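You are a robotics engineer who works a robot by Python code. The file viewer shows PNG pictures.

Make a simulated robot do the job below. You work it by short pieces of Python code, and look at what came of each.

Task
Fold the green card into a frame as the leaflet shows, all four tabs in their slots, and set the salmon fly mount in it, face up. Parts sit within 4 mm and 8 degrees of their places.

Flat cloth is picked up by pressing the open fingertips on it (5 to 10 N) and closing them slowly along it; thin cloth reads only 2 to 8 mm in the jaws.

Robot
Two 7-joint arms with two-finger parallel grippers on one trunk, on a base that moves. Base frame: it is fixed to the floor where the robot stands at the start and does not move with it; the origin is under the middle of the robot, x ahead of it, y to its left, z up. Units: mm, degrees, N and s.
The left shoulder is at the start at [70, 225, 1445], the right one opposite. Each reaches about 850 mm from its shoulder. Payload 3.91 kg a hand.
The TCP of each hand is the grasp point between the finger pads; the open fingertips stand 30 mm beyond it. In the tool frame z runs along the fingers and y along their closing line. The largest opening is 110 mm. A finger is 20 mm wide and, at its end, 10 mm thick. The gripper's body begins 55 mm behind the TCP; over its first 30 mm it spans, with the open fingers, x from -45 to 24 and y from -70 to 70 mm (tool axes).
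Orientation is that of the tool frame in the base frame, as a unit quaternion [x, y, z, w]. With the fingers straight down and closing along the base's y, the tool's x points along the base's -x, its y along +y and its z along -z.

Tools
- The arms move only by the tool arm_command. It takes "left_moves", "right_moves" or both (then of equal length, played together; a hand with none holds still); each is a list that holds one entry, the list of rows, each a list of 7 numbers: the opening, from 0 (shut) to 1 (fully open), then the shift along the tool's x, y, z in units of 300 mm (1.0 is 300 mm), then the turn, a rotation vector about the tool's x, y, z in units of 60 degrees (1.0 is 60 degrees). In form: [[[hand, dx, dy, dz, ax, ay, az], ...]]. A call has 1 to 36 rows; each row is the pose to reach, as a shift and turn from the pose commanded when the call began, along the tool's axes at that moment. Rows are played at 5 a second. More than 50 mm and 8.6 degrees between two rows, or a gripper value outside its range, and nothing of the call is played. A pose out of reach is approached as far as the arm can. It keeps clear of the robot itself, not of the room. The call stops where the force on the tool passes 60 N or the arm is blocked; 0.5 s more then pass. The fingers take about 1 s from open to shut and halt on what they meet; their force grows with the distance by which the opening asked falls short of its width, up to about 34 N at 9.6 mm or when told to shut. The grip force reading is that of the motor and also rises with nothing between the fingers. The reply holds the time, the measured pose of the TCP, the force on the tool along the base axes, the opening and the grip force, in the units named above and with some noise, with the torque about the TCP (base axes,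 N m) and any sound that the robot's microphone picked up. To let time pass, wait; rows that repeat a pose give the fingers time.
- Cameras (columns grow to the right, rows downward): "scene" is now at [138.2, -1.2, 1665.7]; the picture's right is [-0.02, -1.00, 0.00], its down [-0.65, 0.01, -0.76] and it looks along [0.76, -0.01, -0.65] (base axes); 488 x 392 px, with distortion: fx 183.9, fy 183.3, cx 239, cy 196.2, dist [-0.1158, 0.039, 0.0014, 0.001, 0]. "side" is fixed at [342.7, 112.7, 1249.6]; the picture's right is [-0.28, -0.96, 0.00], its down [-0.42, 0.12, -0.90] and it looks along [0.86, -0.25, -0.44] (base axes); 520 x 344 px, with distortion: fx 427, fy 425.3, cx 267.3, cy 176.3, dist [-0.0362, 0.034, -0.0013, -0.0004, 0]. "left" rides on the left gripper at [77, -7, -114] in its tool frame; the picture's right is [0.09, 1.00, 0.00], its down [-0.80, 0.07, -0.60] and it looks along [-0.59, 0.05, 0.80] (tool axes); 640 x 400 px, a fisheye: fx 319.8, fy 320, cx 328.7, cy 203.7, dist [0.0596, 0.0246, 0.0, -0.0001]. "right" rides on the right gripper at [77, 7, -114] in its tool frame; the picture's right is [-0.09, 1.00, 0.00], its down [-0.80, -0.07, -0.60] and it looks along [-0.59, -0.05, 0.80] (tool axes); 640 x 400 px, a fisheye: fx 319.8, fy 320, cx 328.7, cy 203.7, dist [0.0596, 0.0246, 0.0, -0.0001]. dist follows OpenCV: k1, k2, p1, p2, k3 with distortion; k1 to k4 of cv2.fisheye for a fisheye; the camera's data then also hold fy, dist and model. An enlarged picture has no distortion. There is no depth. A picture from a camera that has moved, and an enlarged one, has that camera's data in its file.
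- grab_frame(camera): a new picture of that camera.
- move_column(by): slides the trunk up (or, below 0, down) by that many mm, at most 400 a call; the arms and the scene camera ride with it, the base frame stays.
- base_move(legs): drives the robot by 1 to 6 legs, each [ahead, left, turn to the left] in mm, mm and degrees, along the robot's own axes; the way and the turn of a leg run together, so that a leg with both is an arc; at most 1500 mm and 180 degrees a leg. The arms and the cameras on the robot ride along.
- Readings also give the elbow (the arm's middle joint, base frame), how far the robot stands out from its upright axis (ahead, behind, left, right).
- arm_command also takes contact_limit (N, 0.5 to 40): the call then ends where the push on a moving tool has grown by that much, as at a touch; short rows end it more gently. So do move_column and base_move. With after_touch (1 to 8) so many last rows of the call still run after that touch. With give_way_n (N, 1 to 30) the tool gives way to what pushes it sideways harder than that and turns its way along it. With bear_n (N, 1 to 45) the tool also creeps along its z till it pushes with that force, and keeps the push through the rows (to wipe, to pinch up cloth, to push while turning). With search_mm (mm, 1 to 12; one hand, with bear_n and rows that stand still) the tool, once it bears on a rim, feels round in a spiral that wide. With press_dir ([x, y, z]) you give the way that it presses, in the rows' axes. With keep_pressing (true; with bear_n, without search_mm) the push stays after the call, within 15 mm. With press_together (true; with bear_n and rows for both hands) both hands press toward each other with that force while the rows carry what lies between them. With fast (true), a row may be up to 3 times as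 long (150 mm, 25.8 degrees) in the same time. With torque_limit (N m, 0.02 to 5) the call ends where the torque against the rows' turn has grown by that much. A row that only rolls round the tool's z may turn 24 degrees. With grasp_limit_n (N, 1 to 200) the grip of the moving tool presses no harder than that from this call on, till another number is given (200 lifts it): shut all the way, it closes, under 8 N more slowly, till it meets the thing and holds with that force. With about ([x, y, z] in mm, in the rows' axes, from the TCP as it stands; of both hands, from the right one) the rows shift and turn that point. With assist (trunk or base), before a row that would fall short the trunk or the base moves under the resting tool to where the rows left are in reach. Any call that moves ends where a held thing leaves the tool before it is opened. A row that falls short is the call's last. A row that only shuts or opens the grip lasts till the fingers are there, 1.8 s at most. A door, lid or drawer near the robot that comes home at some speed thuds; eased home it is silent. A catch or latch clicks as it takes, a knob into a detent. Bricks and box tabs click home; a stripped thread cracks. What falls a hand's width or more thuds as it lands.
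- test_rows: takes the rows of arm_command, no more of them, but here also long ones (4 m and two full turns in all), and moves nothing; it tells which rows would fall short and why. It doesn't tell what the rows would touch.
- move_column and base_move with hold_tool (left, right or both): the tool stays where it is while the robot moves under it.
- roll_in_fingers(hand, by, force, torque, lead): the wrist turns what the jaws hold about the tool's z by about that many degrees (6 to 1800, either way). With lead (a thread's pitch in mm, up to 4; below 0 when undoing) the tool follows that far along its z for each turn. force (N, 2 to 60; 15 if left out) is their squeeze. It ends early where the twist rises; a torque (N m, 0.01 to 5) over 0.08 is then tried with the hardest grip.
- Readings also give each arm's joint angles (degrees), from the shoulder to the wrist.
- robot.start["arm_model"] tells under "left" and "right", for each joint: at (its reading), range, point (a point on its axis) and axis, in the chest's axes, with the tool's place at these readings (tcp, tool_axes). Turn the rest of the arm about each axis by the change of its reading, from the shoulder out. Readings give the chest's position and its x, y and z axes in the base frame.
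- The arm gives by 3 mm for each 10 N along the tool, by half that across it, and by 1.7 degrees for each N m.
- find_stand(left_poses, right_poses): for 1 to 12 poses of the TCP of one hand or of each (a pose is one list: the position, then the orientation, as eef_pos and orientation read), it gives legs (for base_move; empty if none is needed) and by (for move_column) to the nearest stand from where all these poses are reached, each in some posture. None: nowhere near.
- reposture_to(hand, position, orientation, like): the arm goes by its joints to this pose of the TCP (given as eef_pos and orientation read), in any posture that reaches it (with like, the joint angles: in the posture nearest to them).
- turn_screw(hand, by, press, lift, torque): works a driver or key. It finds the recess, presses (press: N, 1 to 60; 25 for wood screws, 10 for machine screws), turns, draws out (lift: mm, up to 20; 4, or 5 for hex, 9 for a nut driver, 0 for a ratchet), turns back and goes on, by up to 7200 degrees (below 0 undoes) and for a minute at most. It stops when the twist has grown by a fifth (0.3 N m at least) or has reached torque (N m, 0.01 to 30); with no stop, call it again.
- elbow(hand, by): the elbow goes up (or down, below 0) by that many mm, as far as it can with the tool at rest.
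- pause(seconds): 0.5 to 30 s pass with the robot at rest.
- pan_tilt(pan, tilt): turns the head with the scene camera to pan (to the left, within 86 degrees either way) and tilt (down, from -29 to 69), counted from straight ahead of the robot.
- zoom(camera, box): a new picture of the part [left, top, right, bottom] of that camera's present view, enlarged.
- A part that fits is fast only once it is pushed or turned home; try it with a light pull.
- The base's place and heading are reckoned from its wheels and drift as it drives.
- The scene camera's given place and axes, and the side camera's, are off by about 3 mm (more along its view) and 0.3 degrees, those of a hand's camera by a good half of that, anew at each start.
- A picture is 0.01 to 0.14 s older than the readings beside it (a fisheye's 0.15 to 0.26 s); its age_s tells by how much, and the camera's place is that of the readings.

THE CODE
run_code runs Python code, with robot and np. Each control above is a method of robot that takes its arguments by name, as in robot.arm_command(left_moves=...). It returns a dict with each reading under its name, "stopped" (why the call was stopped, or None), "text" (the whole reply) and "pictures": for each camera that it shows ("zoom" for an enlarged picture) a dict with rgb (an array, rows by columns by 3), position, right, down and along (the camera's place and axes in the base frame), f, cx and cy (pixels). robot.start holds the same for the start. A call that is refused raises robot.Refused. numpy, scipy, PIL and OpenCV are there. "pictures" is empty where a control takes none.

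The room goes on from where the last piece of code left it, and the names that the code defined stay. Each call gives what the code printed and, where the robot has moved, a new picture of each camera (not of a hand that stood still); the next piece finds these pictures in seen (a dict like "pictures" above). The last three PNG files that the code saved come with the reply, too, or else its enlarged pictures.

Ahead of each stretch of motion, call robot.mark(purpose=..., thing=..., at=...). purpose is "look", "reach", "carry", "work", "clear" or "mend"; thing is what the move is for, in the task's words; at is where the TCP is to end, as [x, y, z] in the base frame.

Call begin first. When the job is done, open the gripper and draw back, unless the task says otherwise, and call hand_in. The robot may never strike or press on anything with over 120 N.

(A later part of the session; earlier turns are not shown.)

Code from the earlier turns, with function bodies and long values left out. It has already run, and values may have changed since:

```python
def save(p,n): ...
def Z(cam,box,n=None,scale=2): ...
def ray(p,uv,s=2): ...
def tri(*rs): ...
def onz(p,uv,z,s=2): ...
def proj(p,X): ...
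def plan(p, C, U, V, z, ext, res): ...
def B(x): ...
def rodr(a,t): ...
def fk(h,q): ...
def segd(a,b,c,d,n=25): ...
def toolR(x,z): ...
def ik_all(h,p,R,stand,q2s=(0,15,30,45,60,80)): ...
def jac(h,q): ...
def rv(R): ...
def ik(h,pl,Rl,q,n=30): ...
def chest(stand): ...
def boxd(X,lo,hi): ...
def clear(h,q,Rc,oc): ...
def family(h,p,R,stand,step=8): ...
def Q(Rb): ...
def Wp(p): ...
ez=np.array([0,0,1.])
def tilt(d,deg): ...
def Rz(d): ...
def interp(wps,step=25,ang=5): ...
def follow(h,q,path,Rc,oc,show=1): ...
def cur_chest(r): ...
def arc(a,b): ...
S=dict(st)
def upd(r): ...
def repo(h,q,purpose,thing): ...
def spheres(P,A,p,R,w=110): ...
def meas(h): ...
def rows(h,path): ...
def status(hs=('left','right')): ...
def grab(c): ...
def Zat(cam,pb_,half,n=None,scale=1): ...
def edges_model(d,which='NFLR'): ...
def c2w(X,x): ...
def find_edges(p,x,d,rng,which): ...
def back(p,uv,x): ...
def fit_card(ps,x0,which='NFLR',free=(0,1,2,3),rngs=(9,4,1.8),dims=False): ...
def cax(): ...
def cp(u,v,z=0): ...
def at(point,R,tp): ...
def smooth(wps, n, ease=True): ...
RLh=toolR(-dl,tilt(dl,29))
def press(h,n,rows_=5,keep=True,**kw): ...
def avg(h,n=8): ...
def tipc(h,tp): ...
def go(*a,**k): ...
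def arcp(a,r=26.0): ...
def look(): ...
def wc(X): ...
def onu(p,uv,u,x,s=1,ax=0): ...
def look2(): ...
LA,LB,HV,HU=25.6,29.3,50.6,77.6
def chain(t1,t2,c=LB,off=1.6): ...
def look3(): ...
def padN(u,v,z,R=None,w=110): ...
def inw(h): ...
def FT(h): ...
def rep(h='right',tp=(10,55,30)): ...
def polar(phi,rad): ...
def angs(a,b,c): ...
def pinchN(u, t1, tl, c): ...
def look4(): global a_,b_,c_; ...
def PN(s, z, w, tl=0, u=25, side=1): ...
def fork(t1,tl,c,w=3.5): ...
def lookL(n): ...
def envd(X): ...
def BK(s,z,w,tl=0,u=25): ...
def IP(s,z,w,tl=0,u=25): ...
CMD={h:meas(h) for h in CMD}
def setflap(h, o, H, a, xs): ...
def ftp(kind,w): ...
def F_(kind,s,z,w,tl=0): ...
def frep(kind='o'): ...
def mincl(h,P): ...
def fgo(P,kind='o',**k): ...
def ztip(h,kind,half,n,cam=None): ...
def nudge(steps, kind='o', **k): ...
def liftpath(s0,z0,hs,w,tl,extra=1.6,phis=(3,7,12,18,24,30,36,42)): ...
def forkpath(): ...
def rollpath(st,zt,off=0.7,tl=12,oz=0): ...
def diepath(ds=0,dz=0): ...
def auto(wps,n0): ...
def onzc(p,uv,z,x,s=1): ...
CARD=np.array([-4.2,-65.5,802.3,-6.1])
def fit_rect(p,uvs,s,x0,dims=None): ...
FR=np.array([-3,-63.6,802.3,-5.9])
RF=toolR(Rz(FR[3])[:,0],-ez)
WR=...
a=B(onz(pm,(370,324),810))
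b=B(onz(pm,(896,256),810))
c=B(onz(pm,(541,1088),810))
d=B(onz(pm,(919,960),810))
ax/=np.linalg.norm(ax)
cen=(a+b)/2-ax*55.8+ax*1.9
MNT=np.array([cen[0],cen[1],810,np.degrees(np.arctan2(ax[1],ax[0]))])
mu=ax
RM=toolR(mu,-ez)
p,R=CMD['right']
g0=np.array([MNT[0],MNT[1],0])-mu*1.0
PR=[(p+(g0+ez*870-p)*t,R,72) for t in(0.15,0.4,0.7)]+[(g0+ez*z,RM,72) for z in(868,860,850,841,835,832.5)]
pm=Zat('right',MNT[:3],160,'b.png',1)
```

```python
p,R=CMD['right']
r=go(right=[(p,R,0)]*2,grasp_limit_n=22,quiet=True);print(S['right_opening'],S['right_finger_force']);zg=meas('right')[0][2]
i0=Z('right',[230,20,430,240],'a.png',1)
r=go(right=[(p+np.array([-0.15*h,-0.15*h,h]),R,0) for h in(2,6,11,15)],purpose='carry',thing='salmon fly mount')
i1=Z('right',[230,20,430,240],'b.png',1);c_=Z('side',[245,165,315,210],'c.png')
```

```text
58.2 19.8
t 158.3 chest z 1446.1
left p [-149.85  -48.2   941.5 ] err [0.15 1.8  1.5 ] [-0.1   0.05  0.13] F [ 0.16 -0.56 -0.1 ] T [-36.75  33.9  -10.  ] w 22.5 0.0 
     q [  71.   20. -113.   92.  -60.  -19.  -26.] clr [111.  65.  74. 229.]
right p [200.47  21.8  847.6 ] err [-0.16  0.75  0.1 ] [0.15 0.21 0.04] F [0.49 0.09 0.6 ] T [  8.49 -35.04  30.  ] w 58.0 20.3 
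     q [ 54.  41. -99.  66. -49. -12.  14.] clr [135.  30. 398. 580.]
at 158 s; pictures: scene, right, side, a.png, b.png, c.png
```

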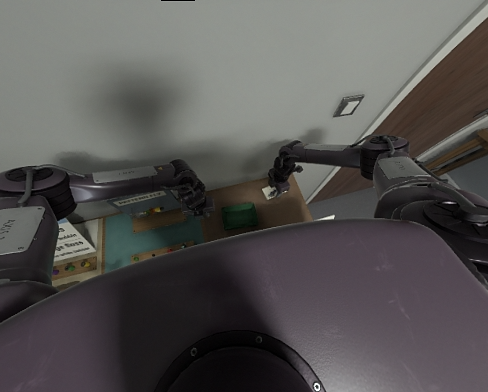

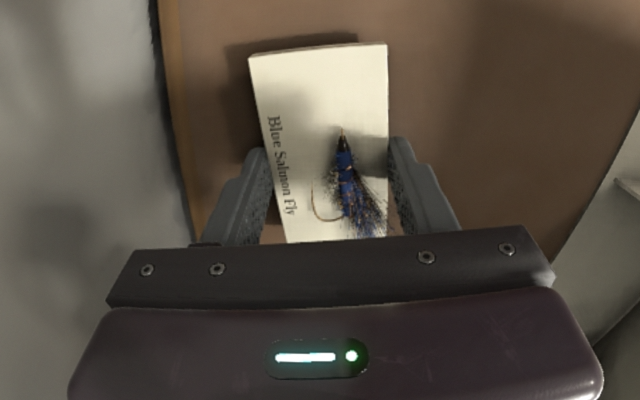

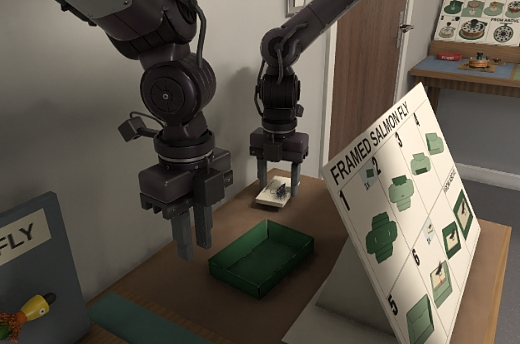

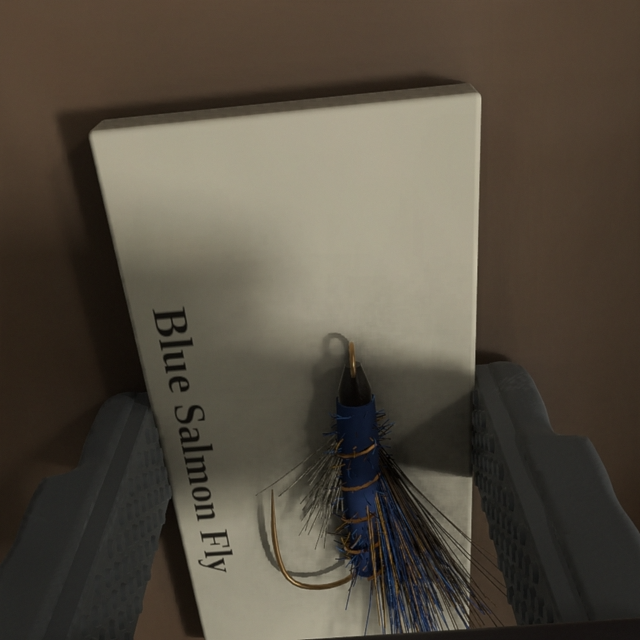

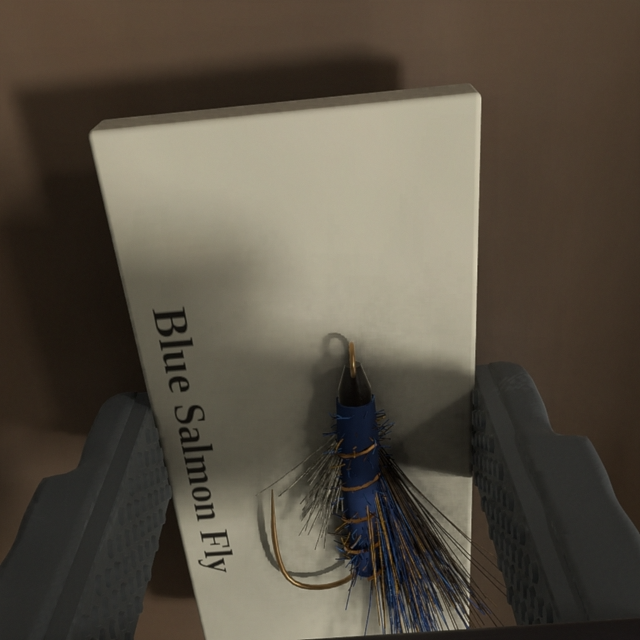

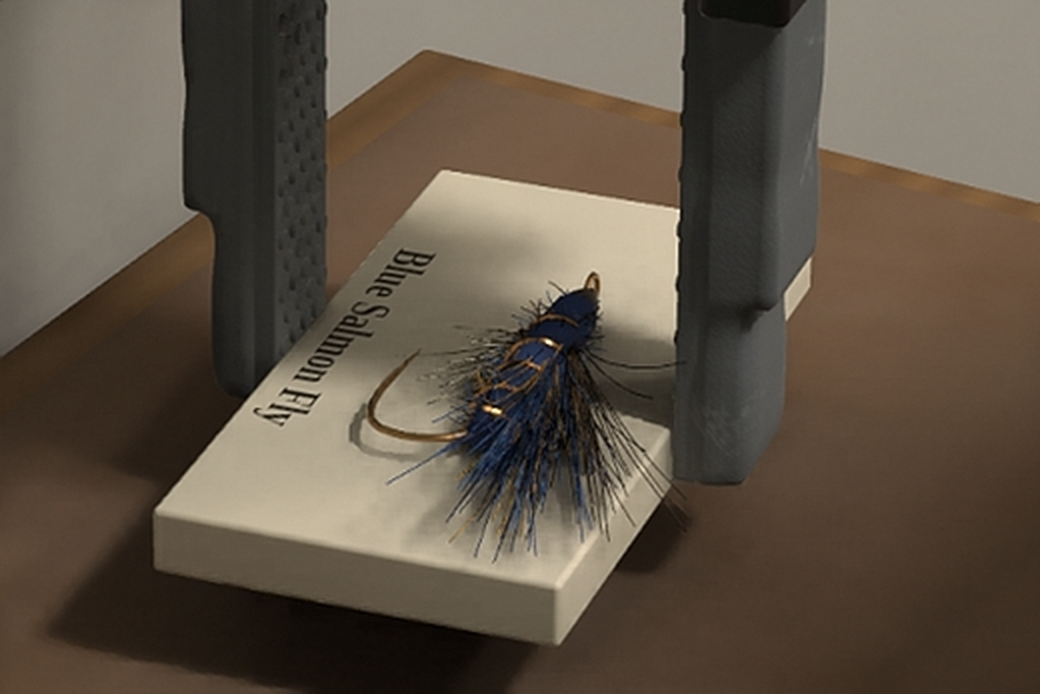

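```python
p,R=CMD['right'];e=np.array([FR[0]-1.5,FR[1],0])
WR=[(p,R),(p+np.array([-18,-10,18]),Rz(-1)@R),(np.array([125,-18,877.]),Rz(-6)@R),(np.array([12,-60,876.]),RF),(e+ez*864,RF),(e+ez*851,RF)]
PR=smooth(WR,18)
r=go(right=PR,purpose='carry',thing='salmon fly mount')
pm=Zat('right',FR[:3]+[25,0,25],170,'a.png',2);pf=Zat('left',FR[:3]+[0,0,15],120,'b.png',2);c_=Z('side',[200,215,320,305],'c.png',2)
```

```text
t 162.3 chest z 1445.6
left p [-150.74  -47.25  940.4 ] err [-0.74  2.75  0.4 ] [-0.1   0.05  0.13] F [0.  0.  0.5] T [ 15.27 -27.69  40.  ] w 22.5 0.0 
     q [  71.   20. -113.   92.  -60.  -19.  -26.] clr [110.  67.  75. 227.]
right p [ -4.16 -63.43 851.2 ] err [0.34 0.17 0.2 ] [-0.28 -0.23  0.23] F [ 1.08 -0.45 -0.1 ] T [  0.   0. -20.] w 58.0 20.1 
     q [ 47.  24. -96.  78. -56. -33.  51.] clr [ 63. 103. 211. 347.]
at 162 s; pictures: scene, right, side, a.png, b.png, c.png
```

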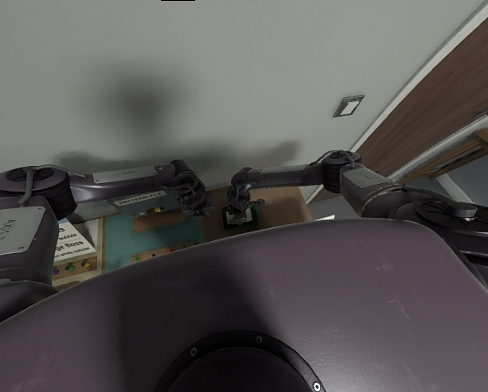

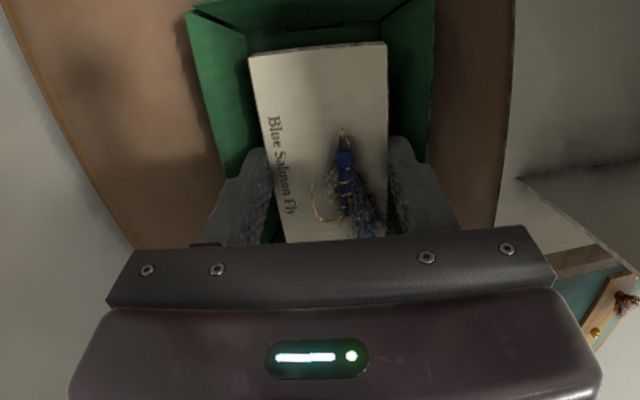

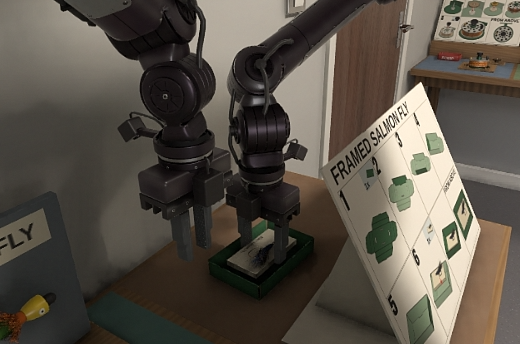

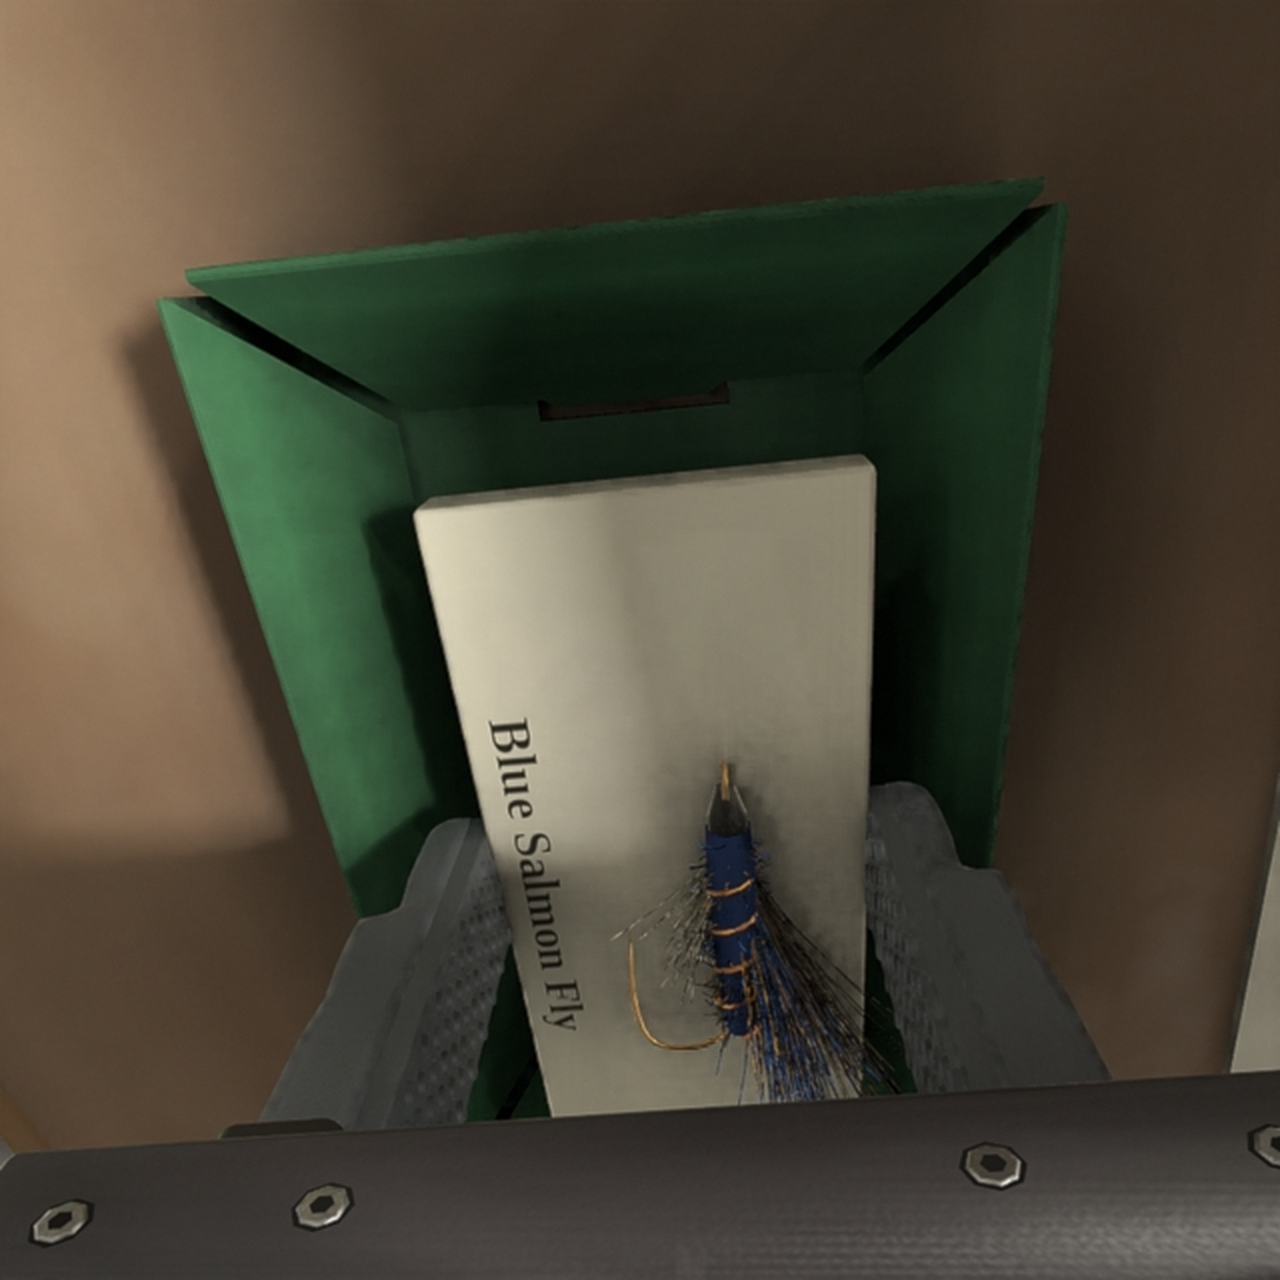

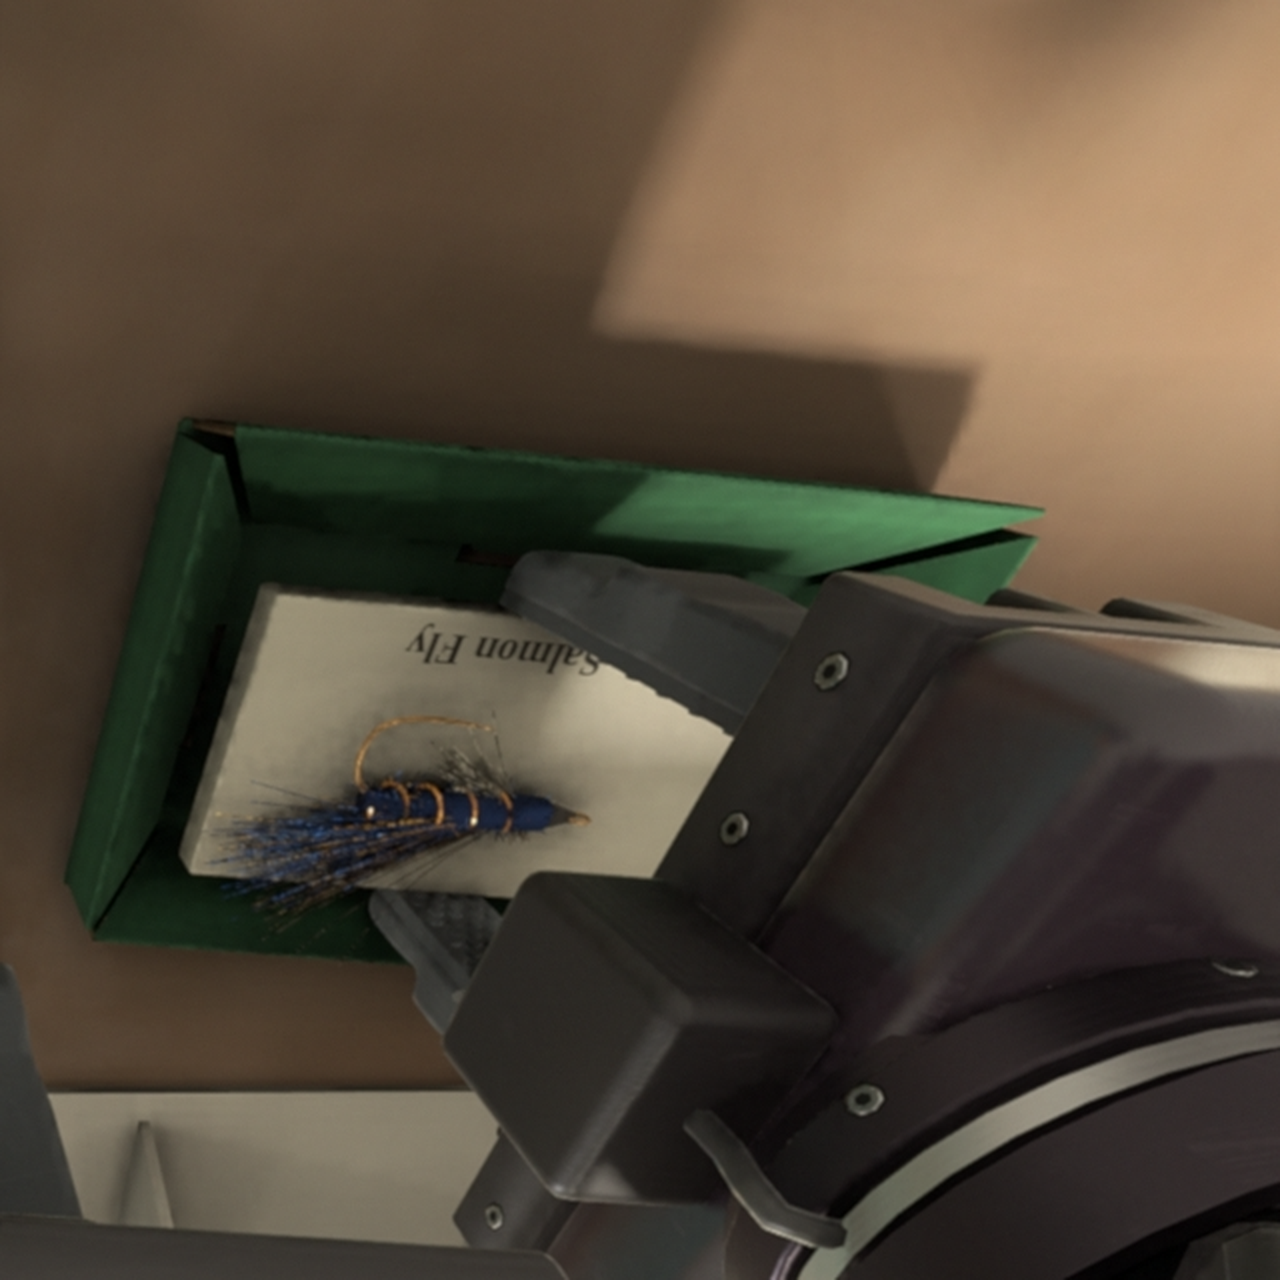

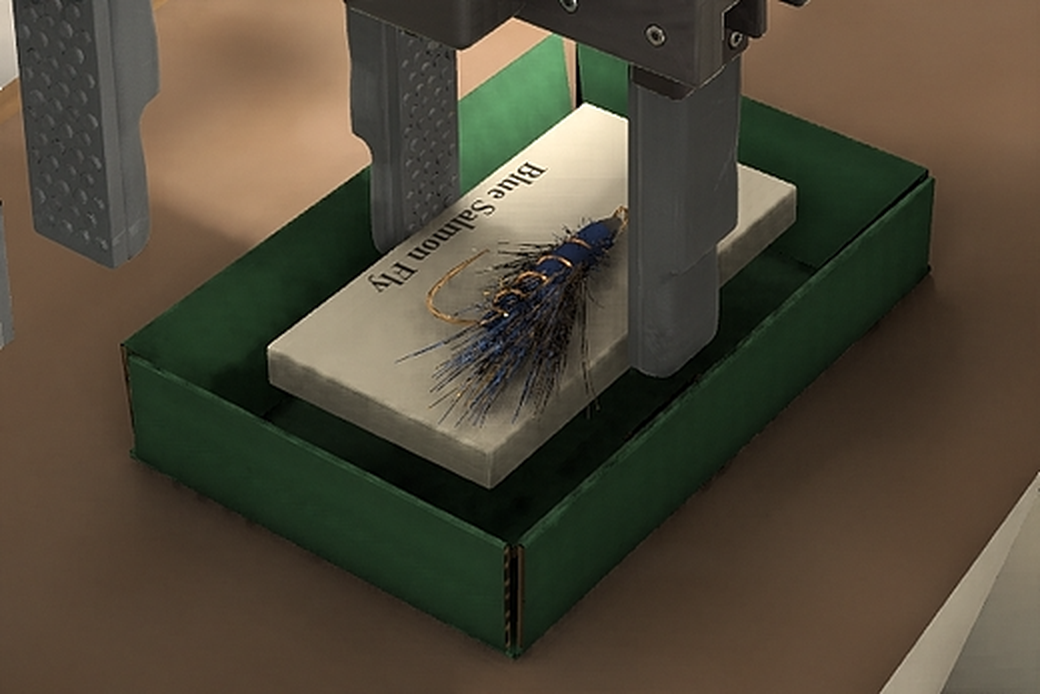

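```python
def fz(p,uv,z,s=2): return onzc(p,uv,z-FR[2],FR,s)[:2]
print('mount',[fz(pm,u,828.9) for u in((414,512),(877,468),(552,1115),(864,1000))])
print('rim',[fz(pm,u,827.5) for u in((158,299),(1067,203),(358,915),(994,865),(186,270),(1044,178))])
print('slot',[fz(pm,u,802.8) for u in((540,421),(729,402))],'foot',[fz(pm,u,802.8) for u in((400,420),(863,372))])
print('L mount',[fz(pf,u,830) for u in((276,591),(194,873))],'rim',[fz(pf,u,828.6) for u in((235,424),(1046,511),(93,939))])
xs=np.array([0,-62,806.5,-5.3])
print('side',fit_rect(c_,[(586,102),(796,186),(490,455),(267,347)],2,[0,-62,832.5,-5.3]),fit_rect(c_,[(560,29),(935,178),(524,545),(121,344)],2,[0,-62,831.2,-5.3]))
```

```text
mount [array([52.36, 30.25]), array([ 52.4 , -28.45]), array([-52.76,  29.61]), array([-30.49, -28.93])]
rim [array([76.64, 54.54]), array([ 76.63, -48.74]), array([-6.75, 54.62]), array([ -6.31, -49.22]), array([78.98, 50.31]), array([ 79.  , -45.92])]
slot [array([58.51, 15.94]), array([ 58.57, -11.42])] foot [array([60.34, 36.05]), array([ 60.62, -30.46])]
L mount [array([-61.18,  25.54]), array([-59.32, -34.03])] rim [array([-77.14,  52.01]), array([75.07, 51.04]), array([-76.97, -53.33])]
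side (array([ -1.34, -62.47,  -4.72, 113.48,  57.9 ]), np.float64(0.6140228852935934)) (array([  2.52, -60.65,  -5.42, 152.7 , 105.2 ]), np.float64(0.33838230378222534))
at 162 s; pictures: none, as the robot has not moved
```

```python
p,R=CMD['right'];M=Rz(FR[3]);p0m=meas('right')[0];R2=Rz(-0.4)@R
r=go(right=[(p+M@np.array(d),R2) for d in((2,1,-1),(4,1.9,-3),(4.6,2.1,-5.5),(4.6,2.1,-7.3))],purpose='carry',thing='salmon fly mount')
print(M.T@(meas('right')[0]-p0m))
pm=Zat('right',FR[:3]+[25,0,25],170,'a.png',2);c_=Z('side',[200,215,320,305],'c.png',2)
```

```text
t 163.8 chest z 1445.6
left p [-150.95  -47.19  940.4 ] err [-0.95  2.81  0.4 ] [-0.1   0.05  0.13] F [ 0.9   0.53 -0.3 ] T [-28.26  -1.14 -20.  ] w 22.5 0.1 
     q [  71.   20. -113.   92.  -60.  -19.  -26.] clr [110.  67.  75. 227.]
right p [  0.23 -61.76 843.7 ] err [-0.06  0.22 -0.  ] [0.43 0.16 0.12] F [ 0.37 -0.34 -0.8 ] T [-7.92 20.91 20.  ] w 58.0 20.5 
     q [ 46.  24. -96.  77. -54. -32.  50.] clr [ 65. 105. 216. 352.]
[ 4.2   2.11 -7.5 ]
at 164 s; pictures: scene, right, side, a.png, c.png
```

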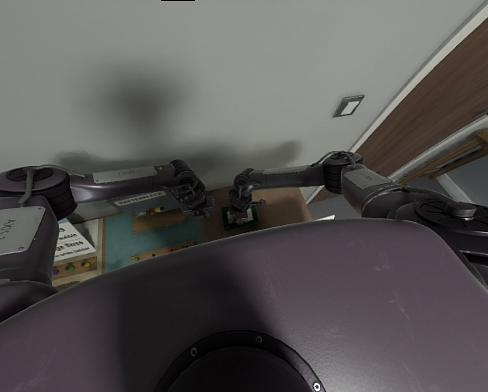

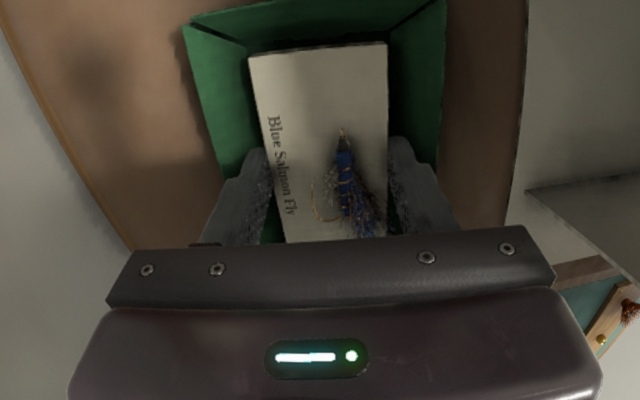

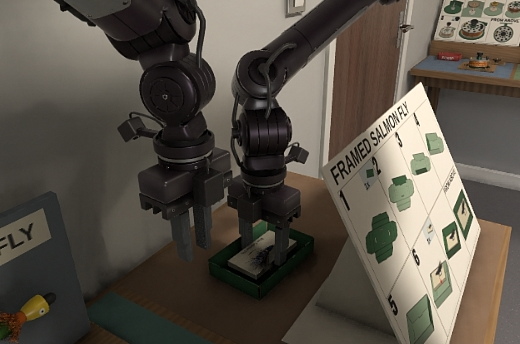

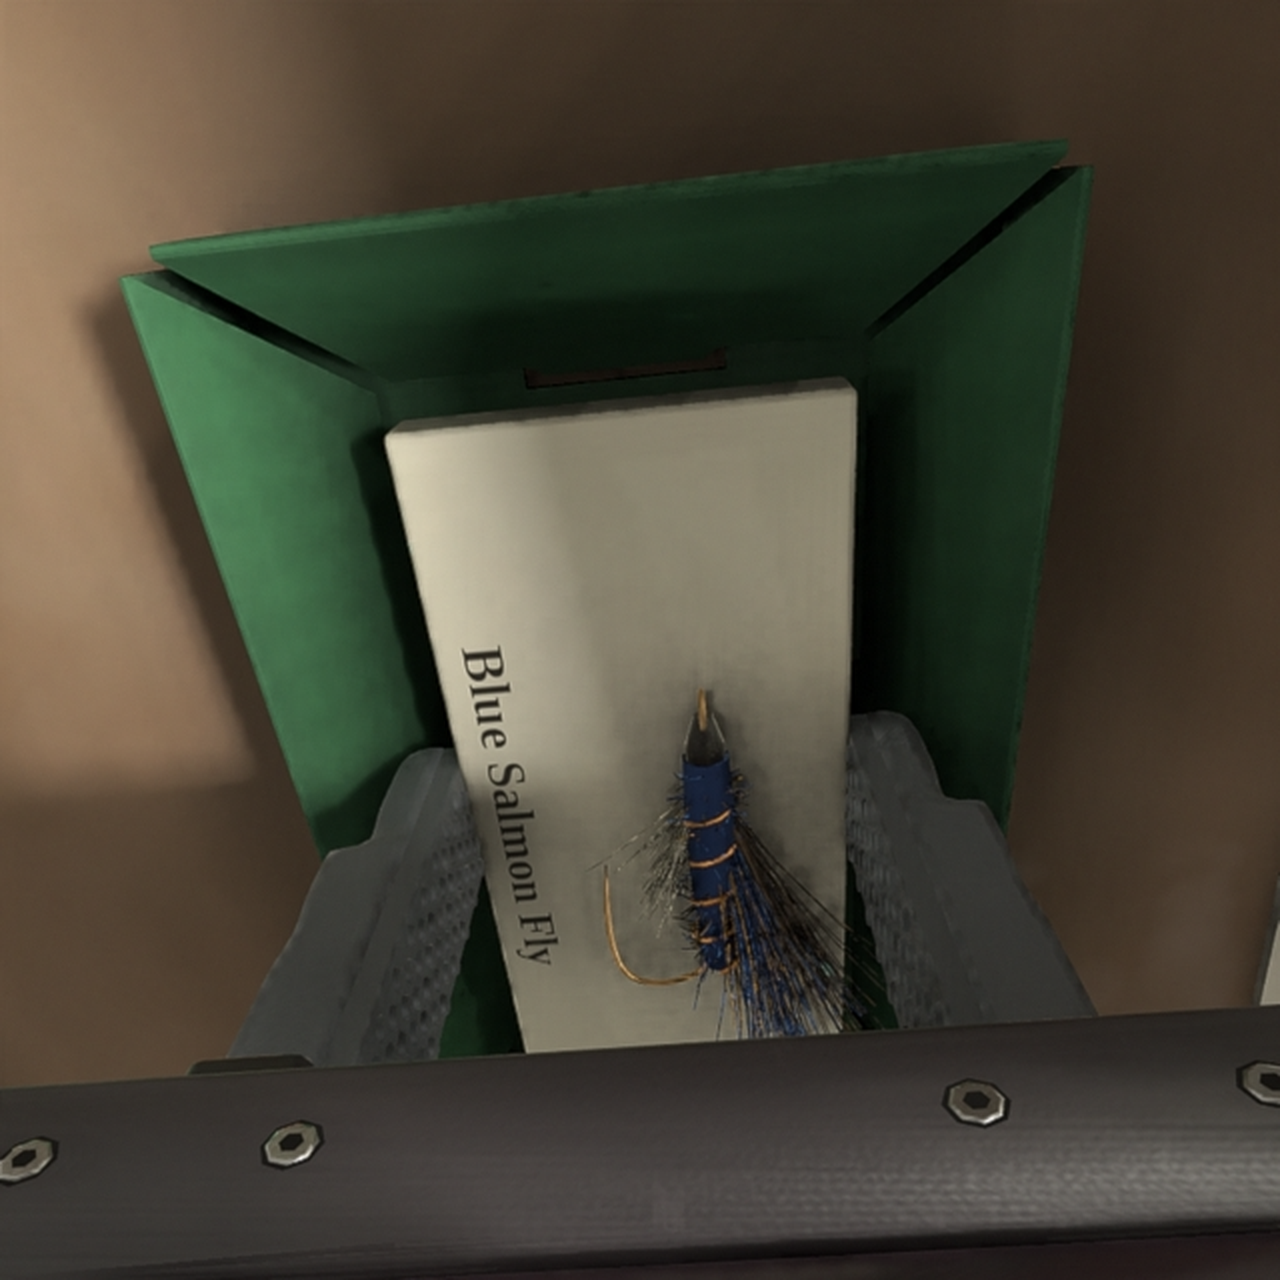

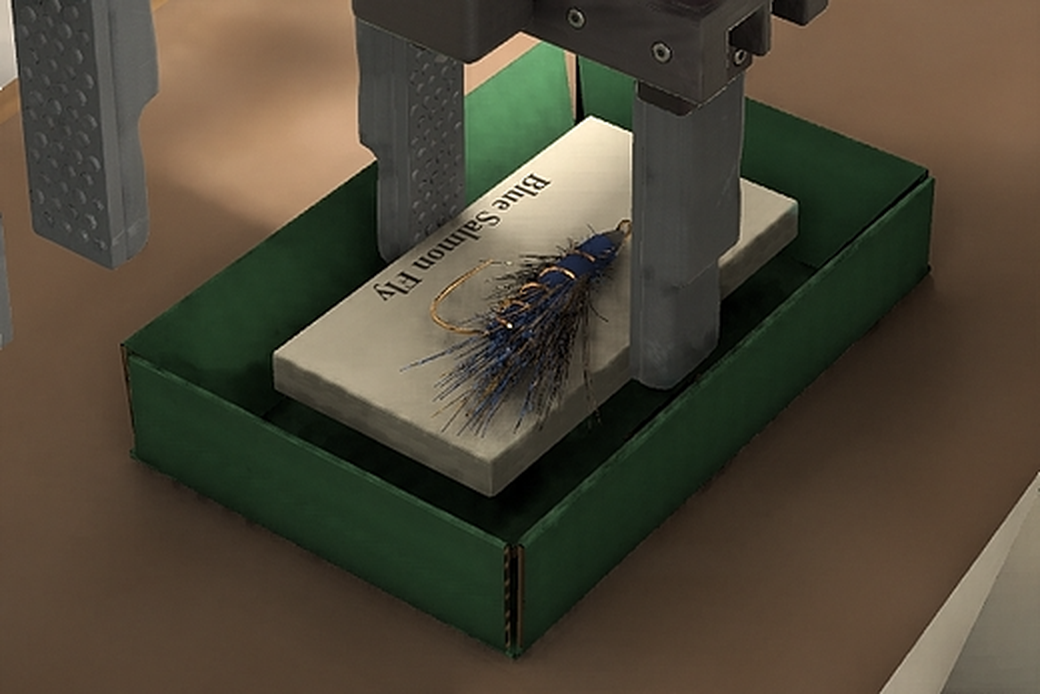

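```python
mm=np.array([fz(pm,u,821.4) for u in((385,437),(858,389))]);rr=np.array([fz(pm,u,827.5) for u in((122,278),(1094,166))]);ss=np.array([fz(pm,u,802.8) for u in((527,388),(726,367))])
cm=mm.mean(0)-[55.8,0];cf=((rr.mean(0)-[75.6,0])+(ss.mean(0)-[56.8,0]))/2;print(mm,rr,ss,cm,cf)
if np.linalg.norm(cm-cf)<1.5:
    p,R=CMD['right']
    r=go(right=[(p-ez*0.5,R,0),(p-ez*0.5,R,61.7),(p-ez*0.5,R,61.7)],purpose='carry',thing='salmon fly mount')
    pm=Zat('right',FR[:3]+[25,0,25],170,'a.png',1);c_=Z('side',[200,215,320,305],'c.png',2)
```

```text
[[ 58.56  31.79]
 [ 58.48 -26.64]] [[ 77.81  54.81]
 [ 77.89 -49.44]] [[ 59.78  15.75]
 [ 59.8  -11.65]] [2.72 2.58] [2.62 2.37]
t 164.7 chest z 1446.3
left p [-150.94  -47.47  940.4 ] err [-0.94  2.53  0.4 ] [-0.1   0.05  0.13] F [ 0.49  0.09 -0.8 ] T [27.12 29.4   0.  ] w 22.5 0.0 
     q [  71.   20. -113.   92.  -60.  -19.  -26.] clr [111.  66.  75. 228.]
right p [  0.45 -61.97 844.7 ] err [0.16 0.02 1.5 ] [0.43 0.16 0.12] F [ 0.11 -1.06  4.8 ] T [-49.17  -9.06 -20.  ] w 62.3 0.8 
     q [ 46.  24. -96.  77. -54. -32.  50.] clr [ 66. 104. 216. 353.]
at 165 s; pictures: scene, right, side, a.png, c.png
```

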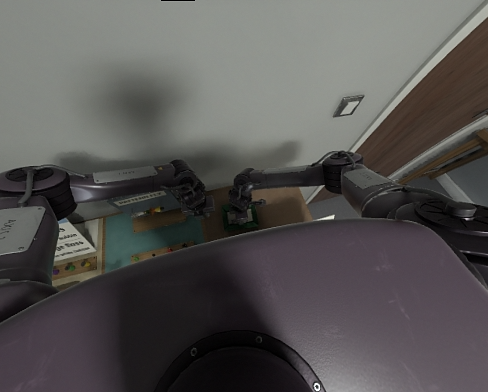

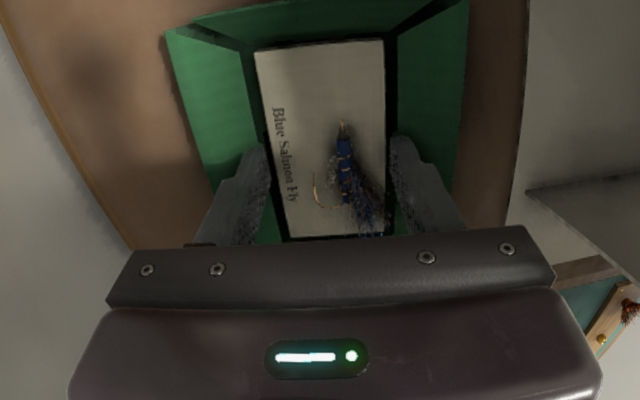

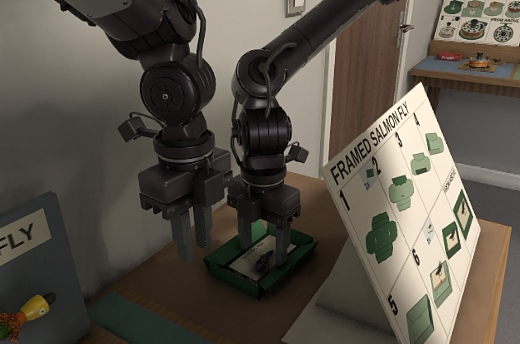

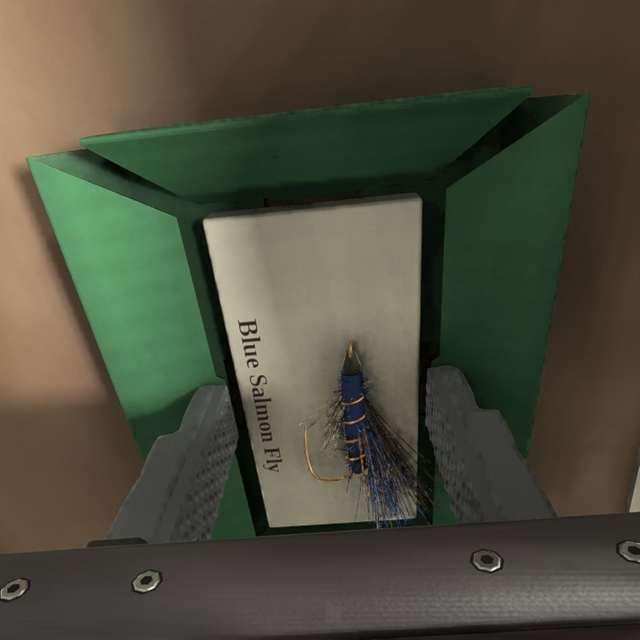

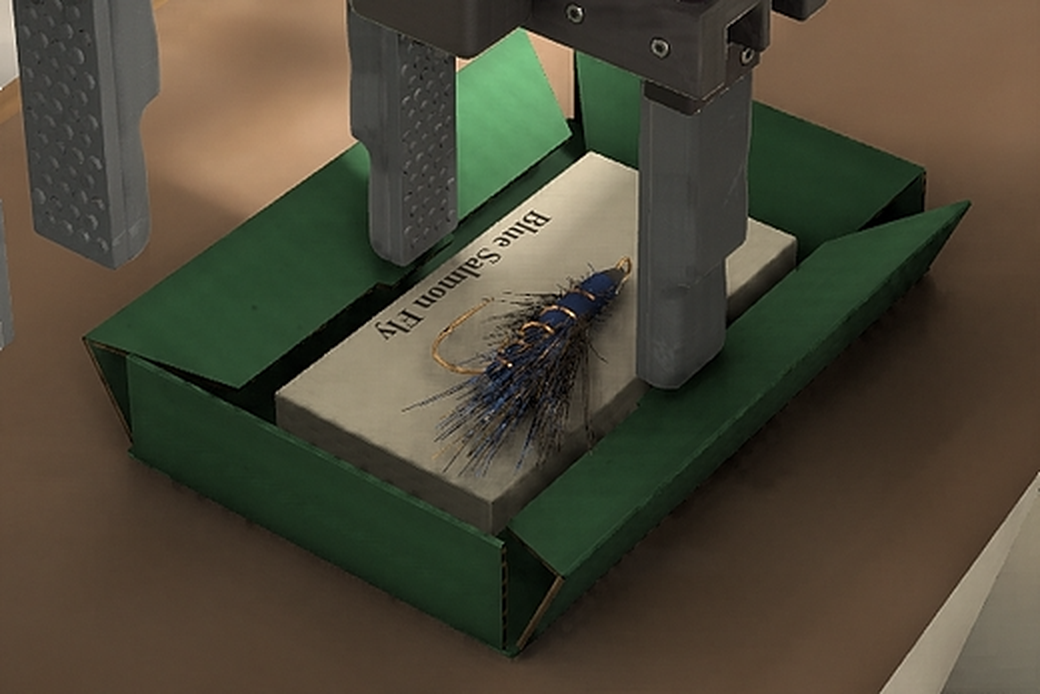

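```python
status()
p1=Z('side',[200,215,320,305],'c.png',2)
p2=Zat('left',np.array(FR[:3])+[0,0,15],120,'a.png',2)
p3=Zat('right',np.array(FR[:3])+[25,0,25],170,'b.png',2)
```

```text
left p [-150.94  -47.47  940.4 ] err [-0.94  2.53  0.4 ] [-0.1   0.05  0.13] F [ 0.49  0.09 -0.8 ] T [27.12 29.4   0.  ] w 22.5 0.0 
     q [  71.   20. -113.   92.  -60.  -19.  -26.] clr [111.  66.  75. 228.]
right p [  0.45 -61.97 844.7 ] err [0.16 0.02 1.5 ] [0.43 0.16 0.12] F [ 0.11 -1.06  4.8 ] T [-49.17  -9.06 -20.  ] w 62.3 0.8 
     q [ 46.  24. -96.  77. -54. -32.  50.] clr [ 66. 104. 216. 353.]
at 165 s; pictures: c.png, a.png, b.png
```

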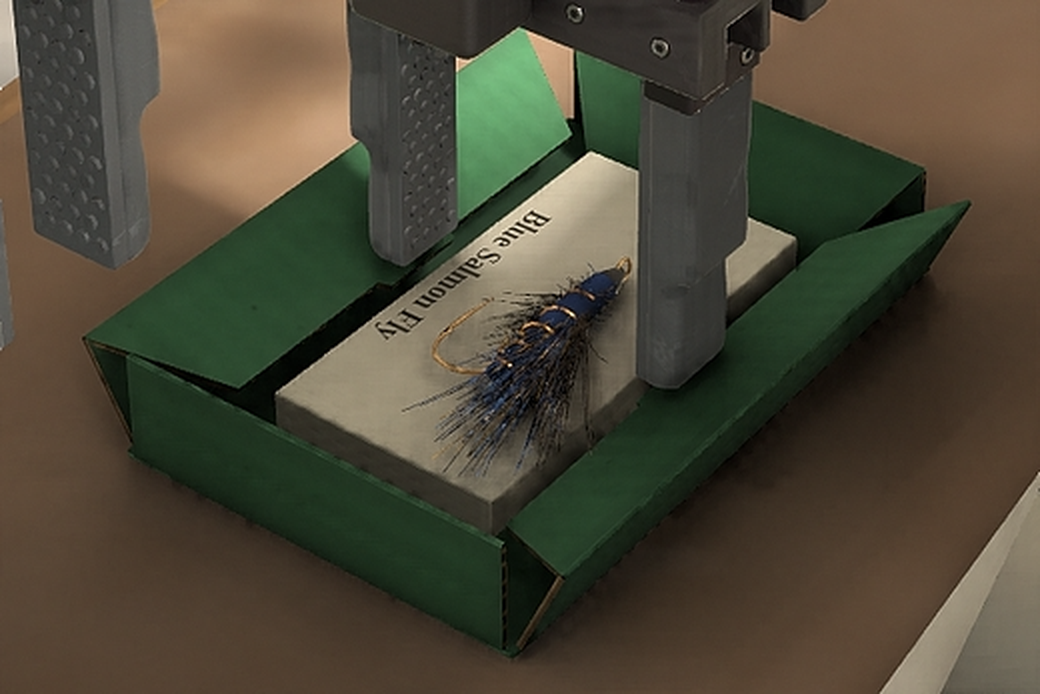

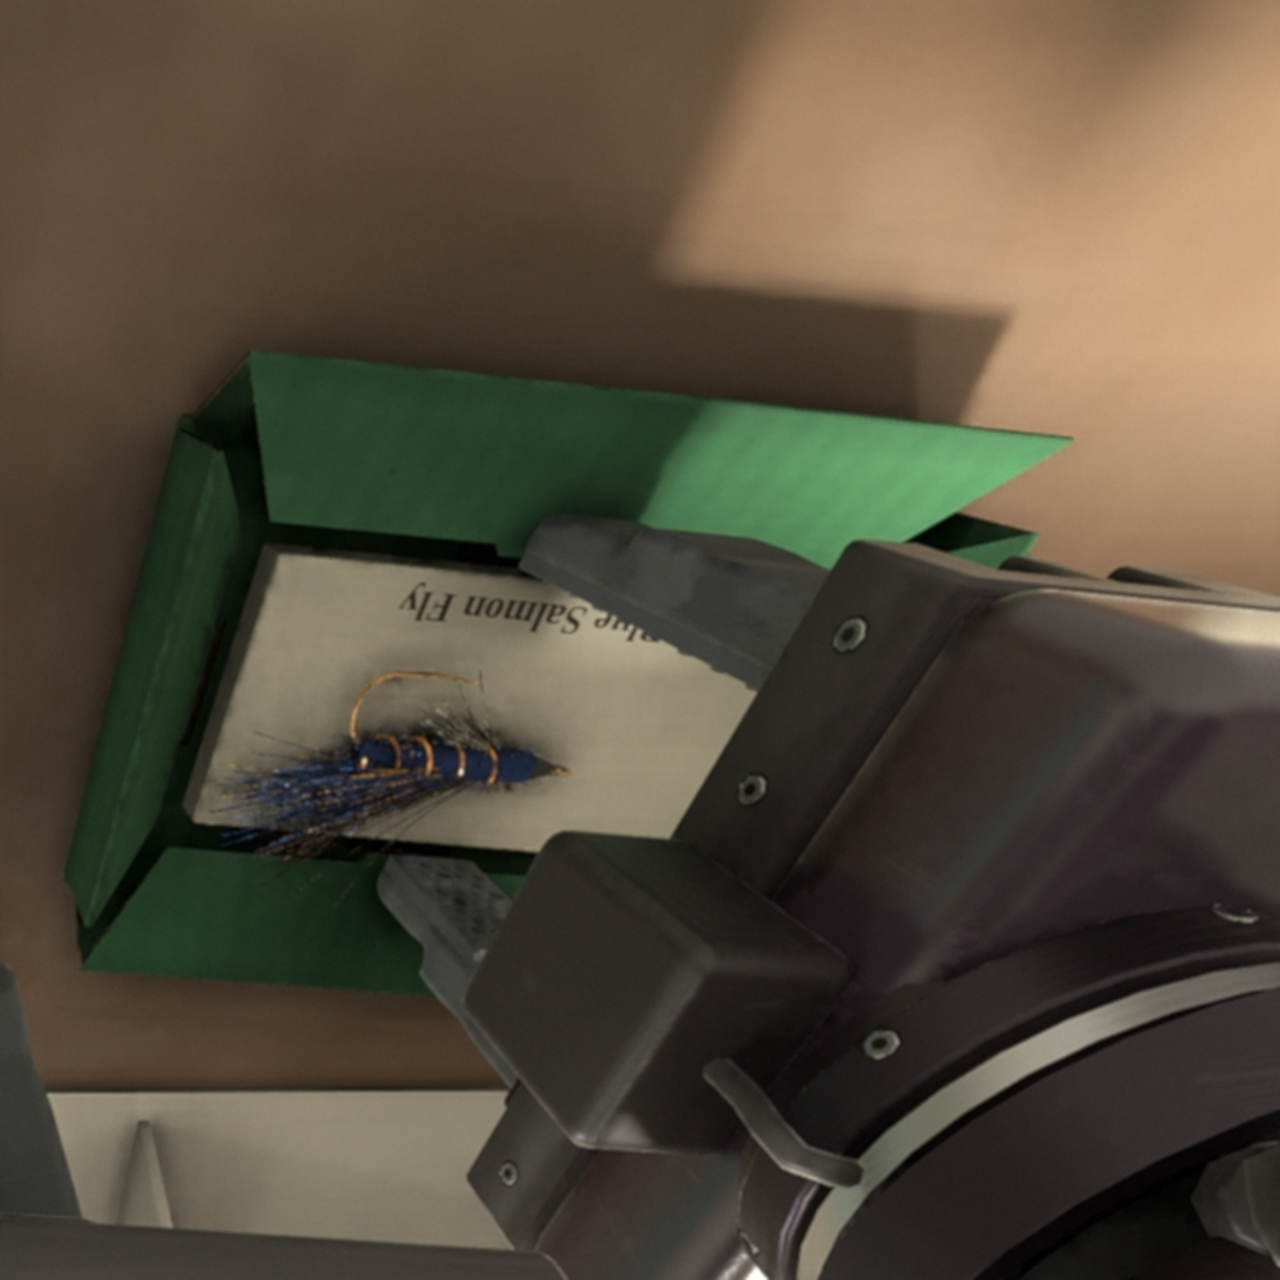

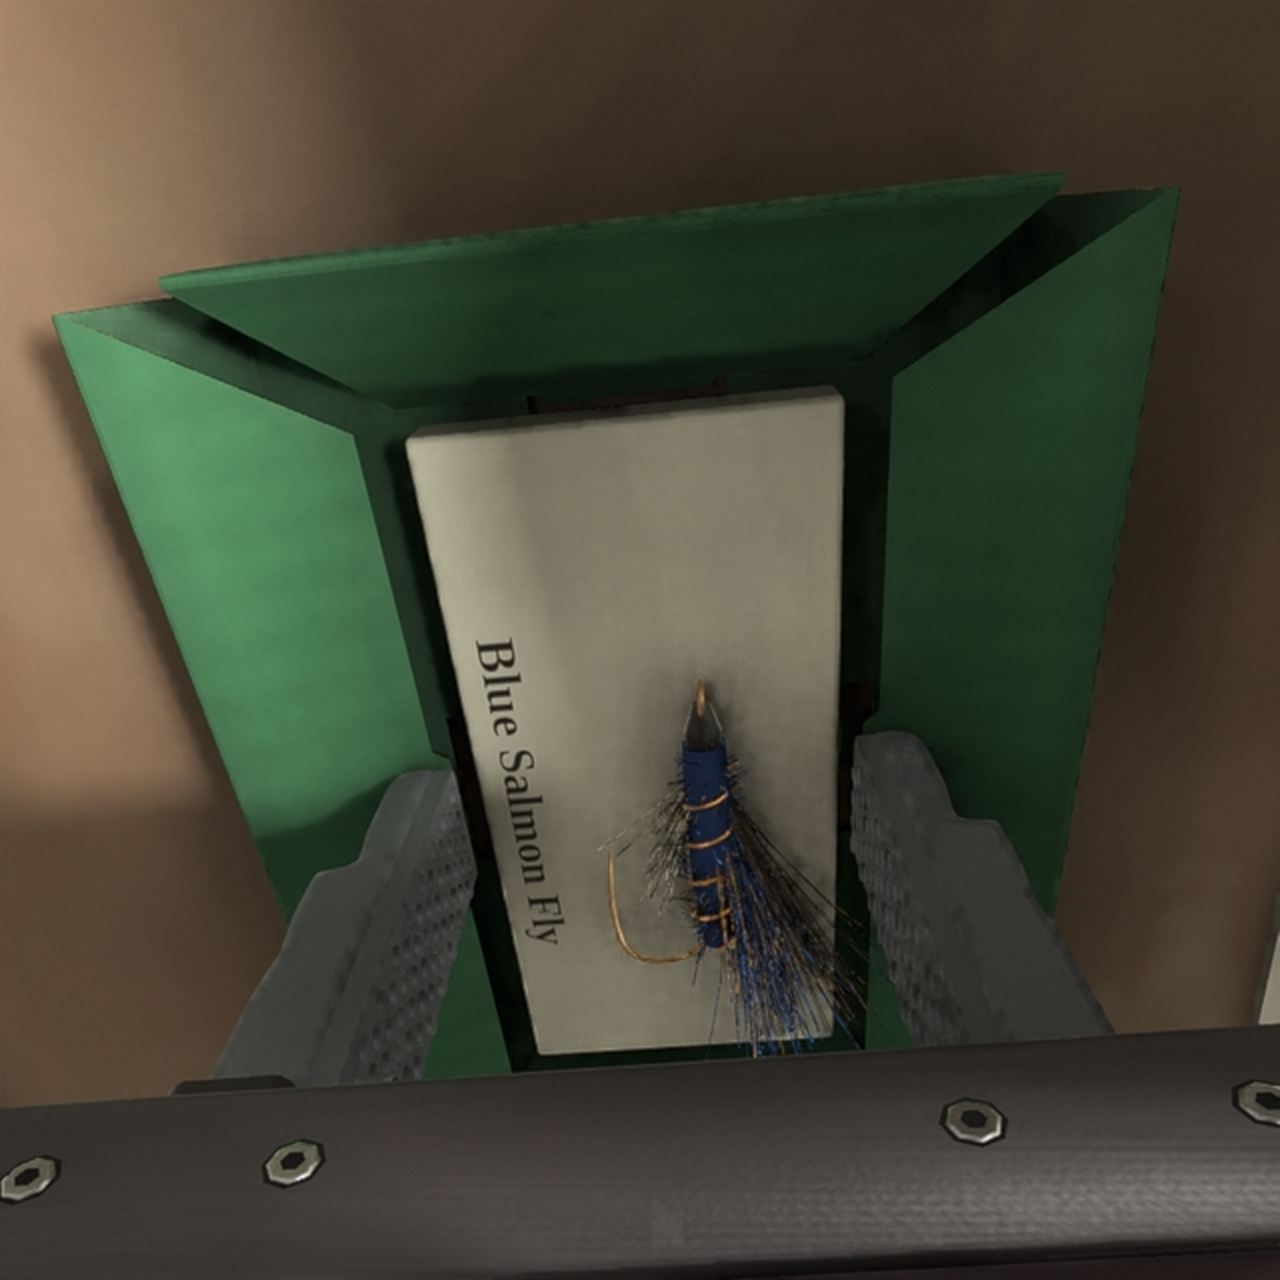

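```python
print(CARD,FR,LA,LB)
m=[(407,437),(843,397),(833,1036),(538,1053)]
print('mount',fit_rect(p3,m,2,[0,-62,811.3,-6]),fit_rect(p3,m,2,[0,-62,811.3,-6],dims=(111.6,58.1)))
p,R=meas('right');print(p,np.degrees(np.arctan2(R[1,0],R[0,0])),R)
print('RLh',RLh)
Z('right',[250,190,410,350],'a.png',2);
g=grab('right')
for sg in (1,-1):
    print(proj(g,Wp(p+R@np.array([10,sg*36,30]))))
```

```text
[ -2.33 -65.7  802.3   -6.1 ] [ -3.  -63.6 802.3  -5.9] 25.6 29.3
mount (array([ -1.82, -60.76,  -6.27, 111.97,  58.28]), np.float64(1.075008985428667)) (array([ -1.57, -60.81, 811.78,  -6.27]), np.float64(1.05829888163737))
[  0.45 -61.97 844.7 ] -6.183251567726453 [[ 0.99 -0.11 -0.  ]
 [-0.11 -0.99  0.01]
 [-0.   -0.01 -1.  ]]
RLh [[-0.87  0.05  0.48]
 [ 0.04  1.   -0.02]
 [-0.48 -0.   -0.87]]
[401.01 130.76]
[257.35 142.46]
at 165 s; pictures: a.png
```

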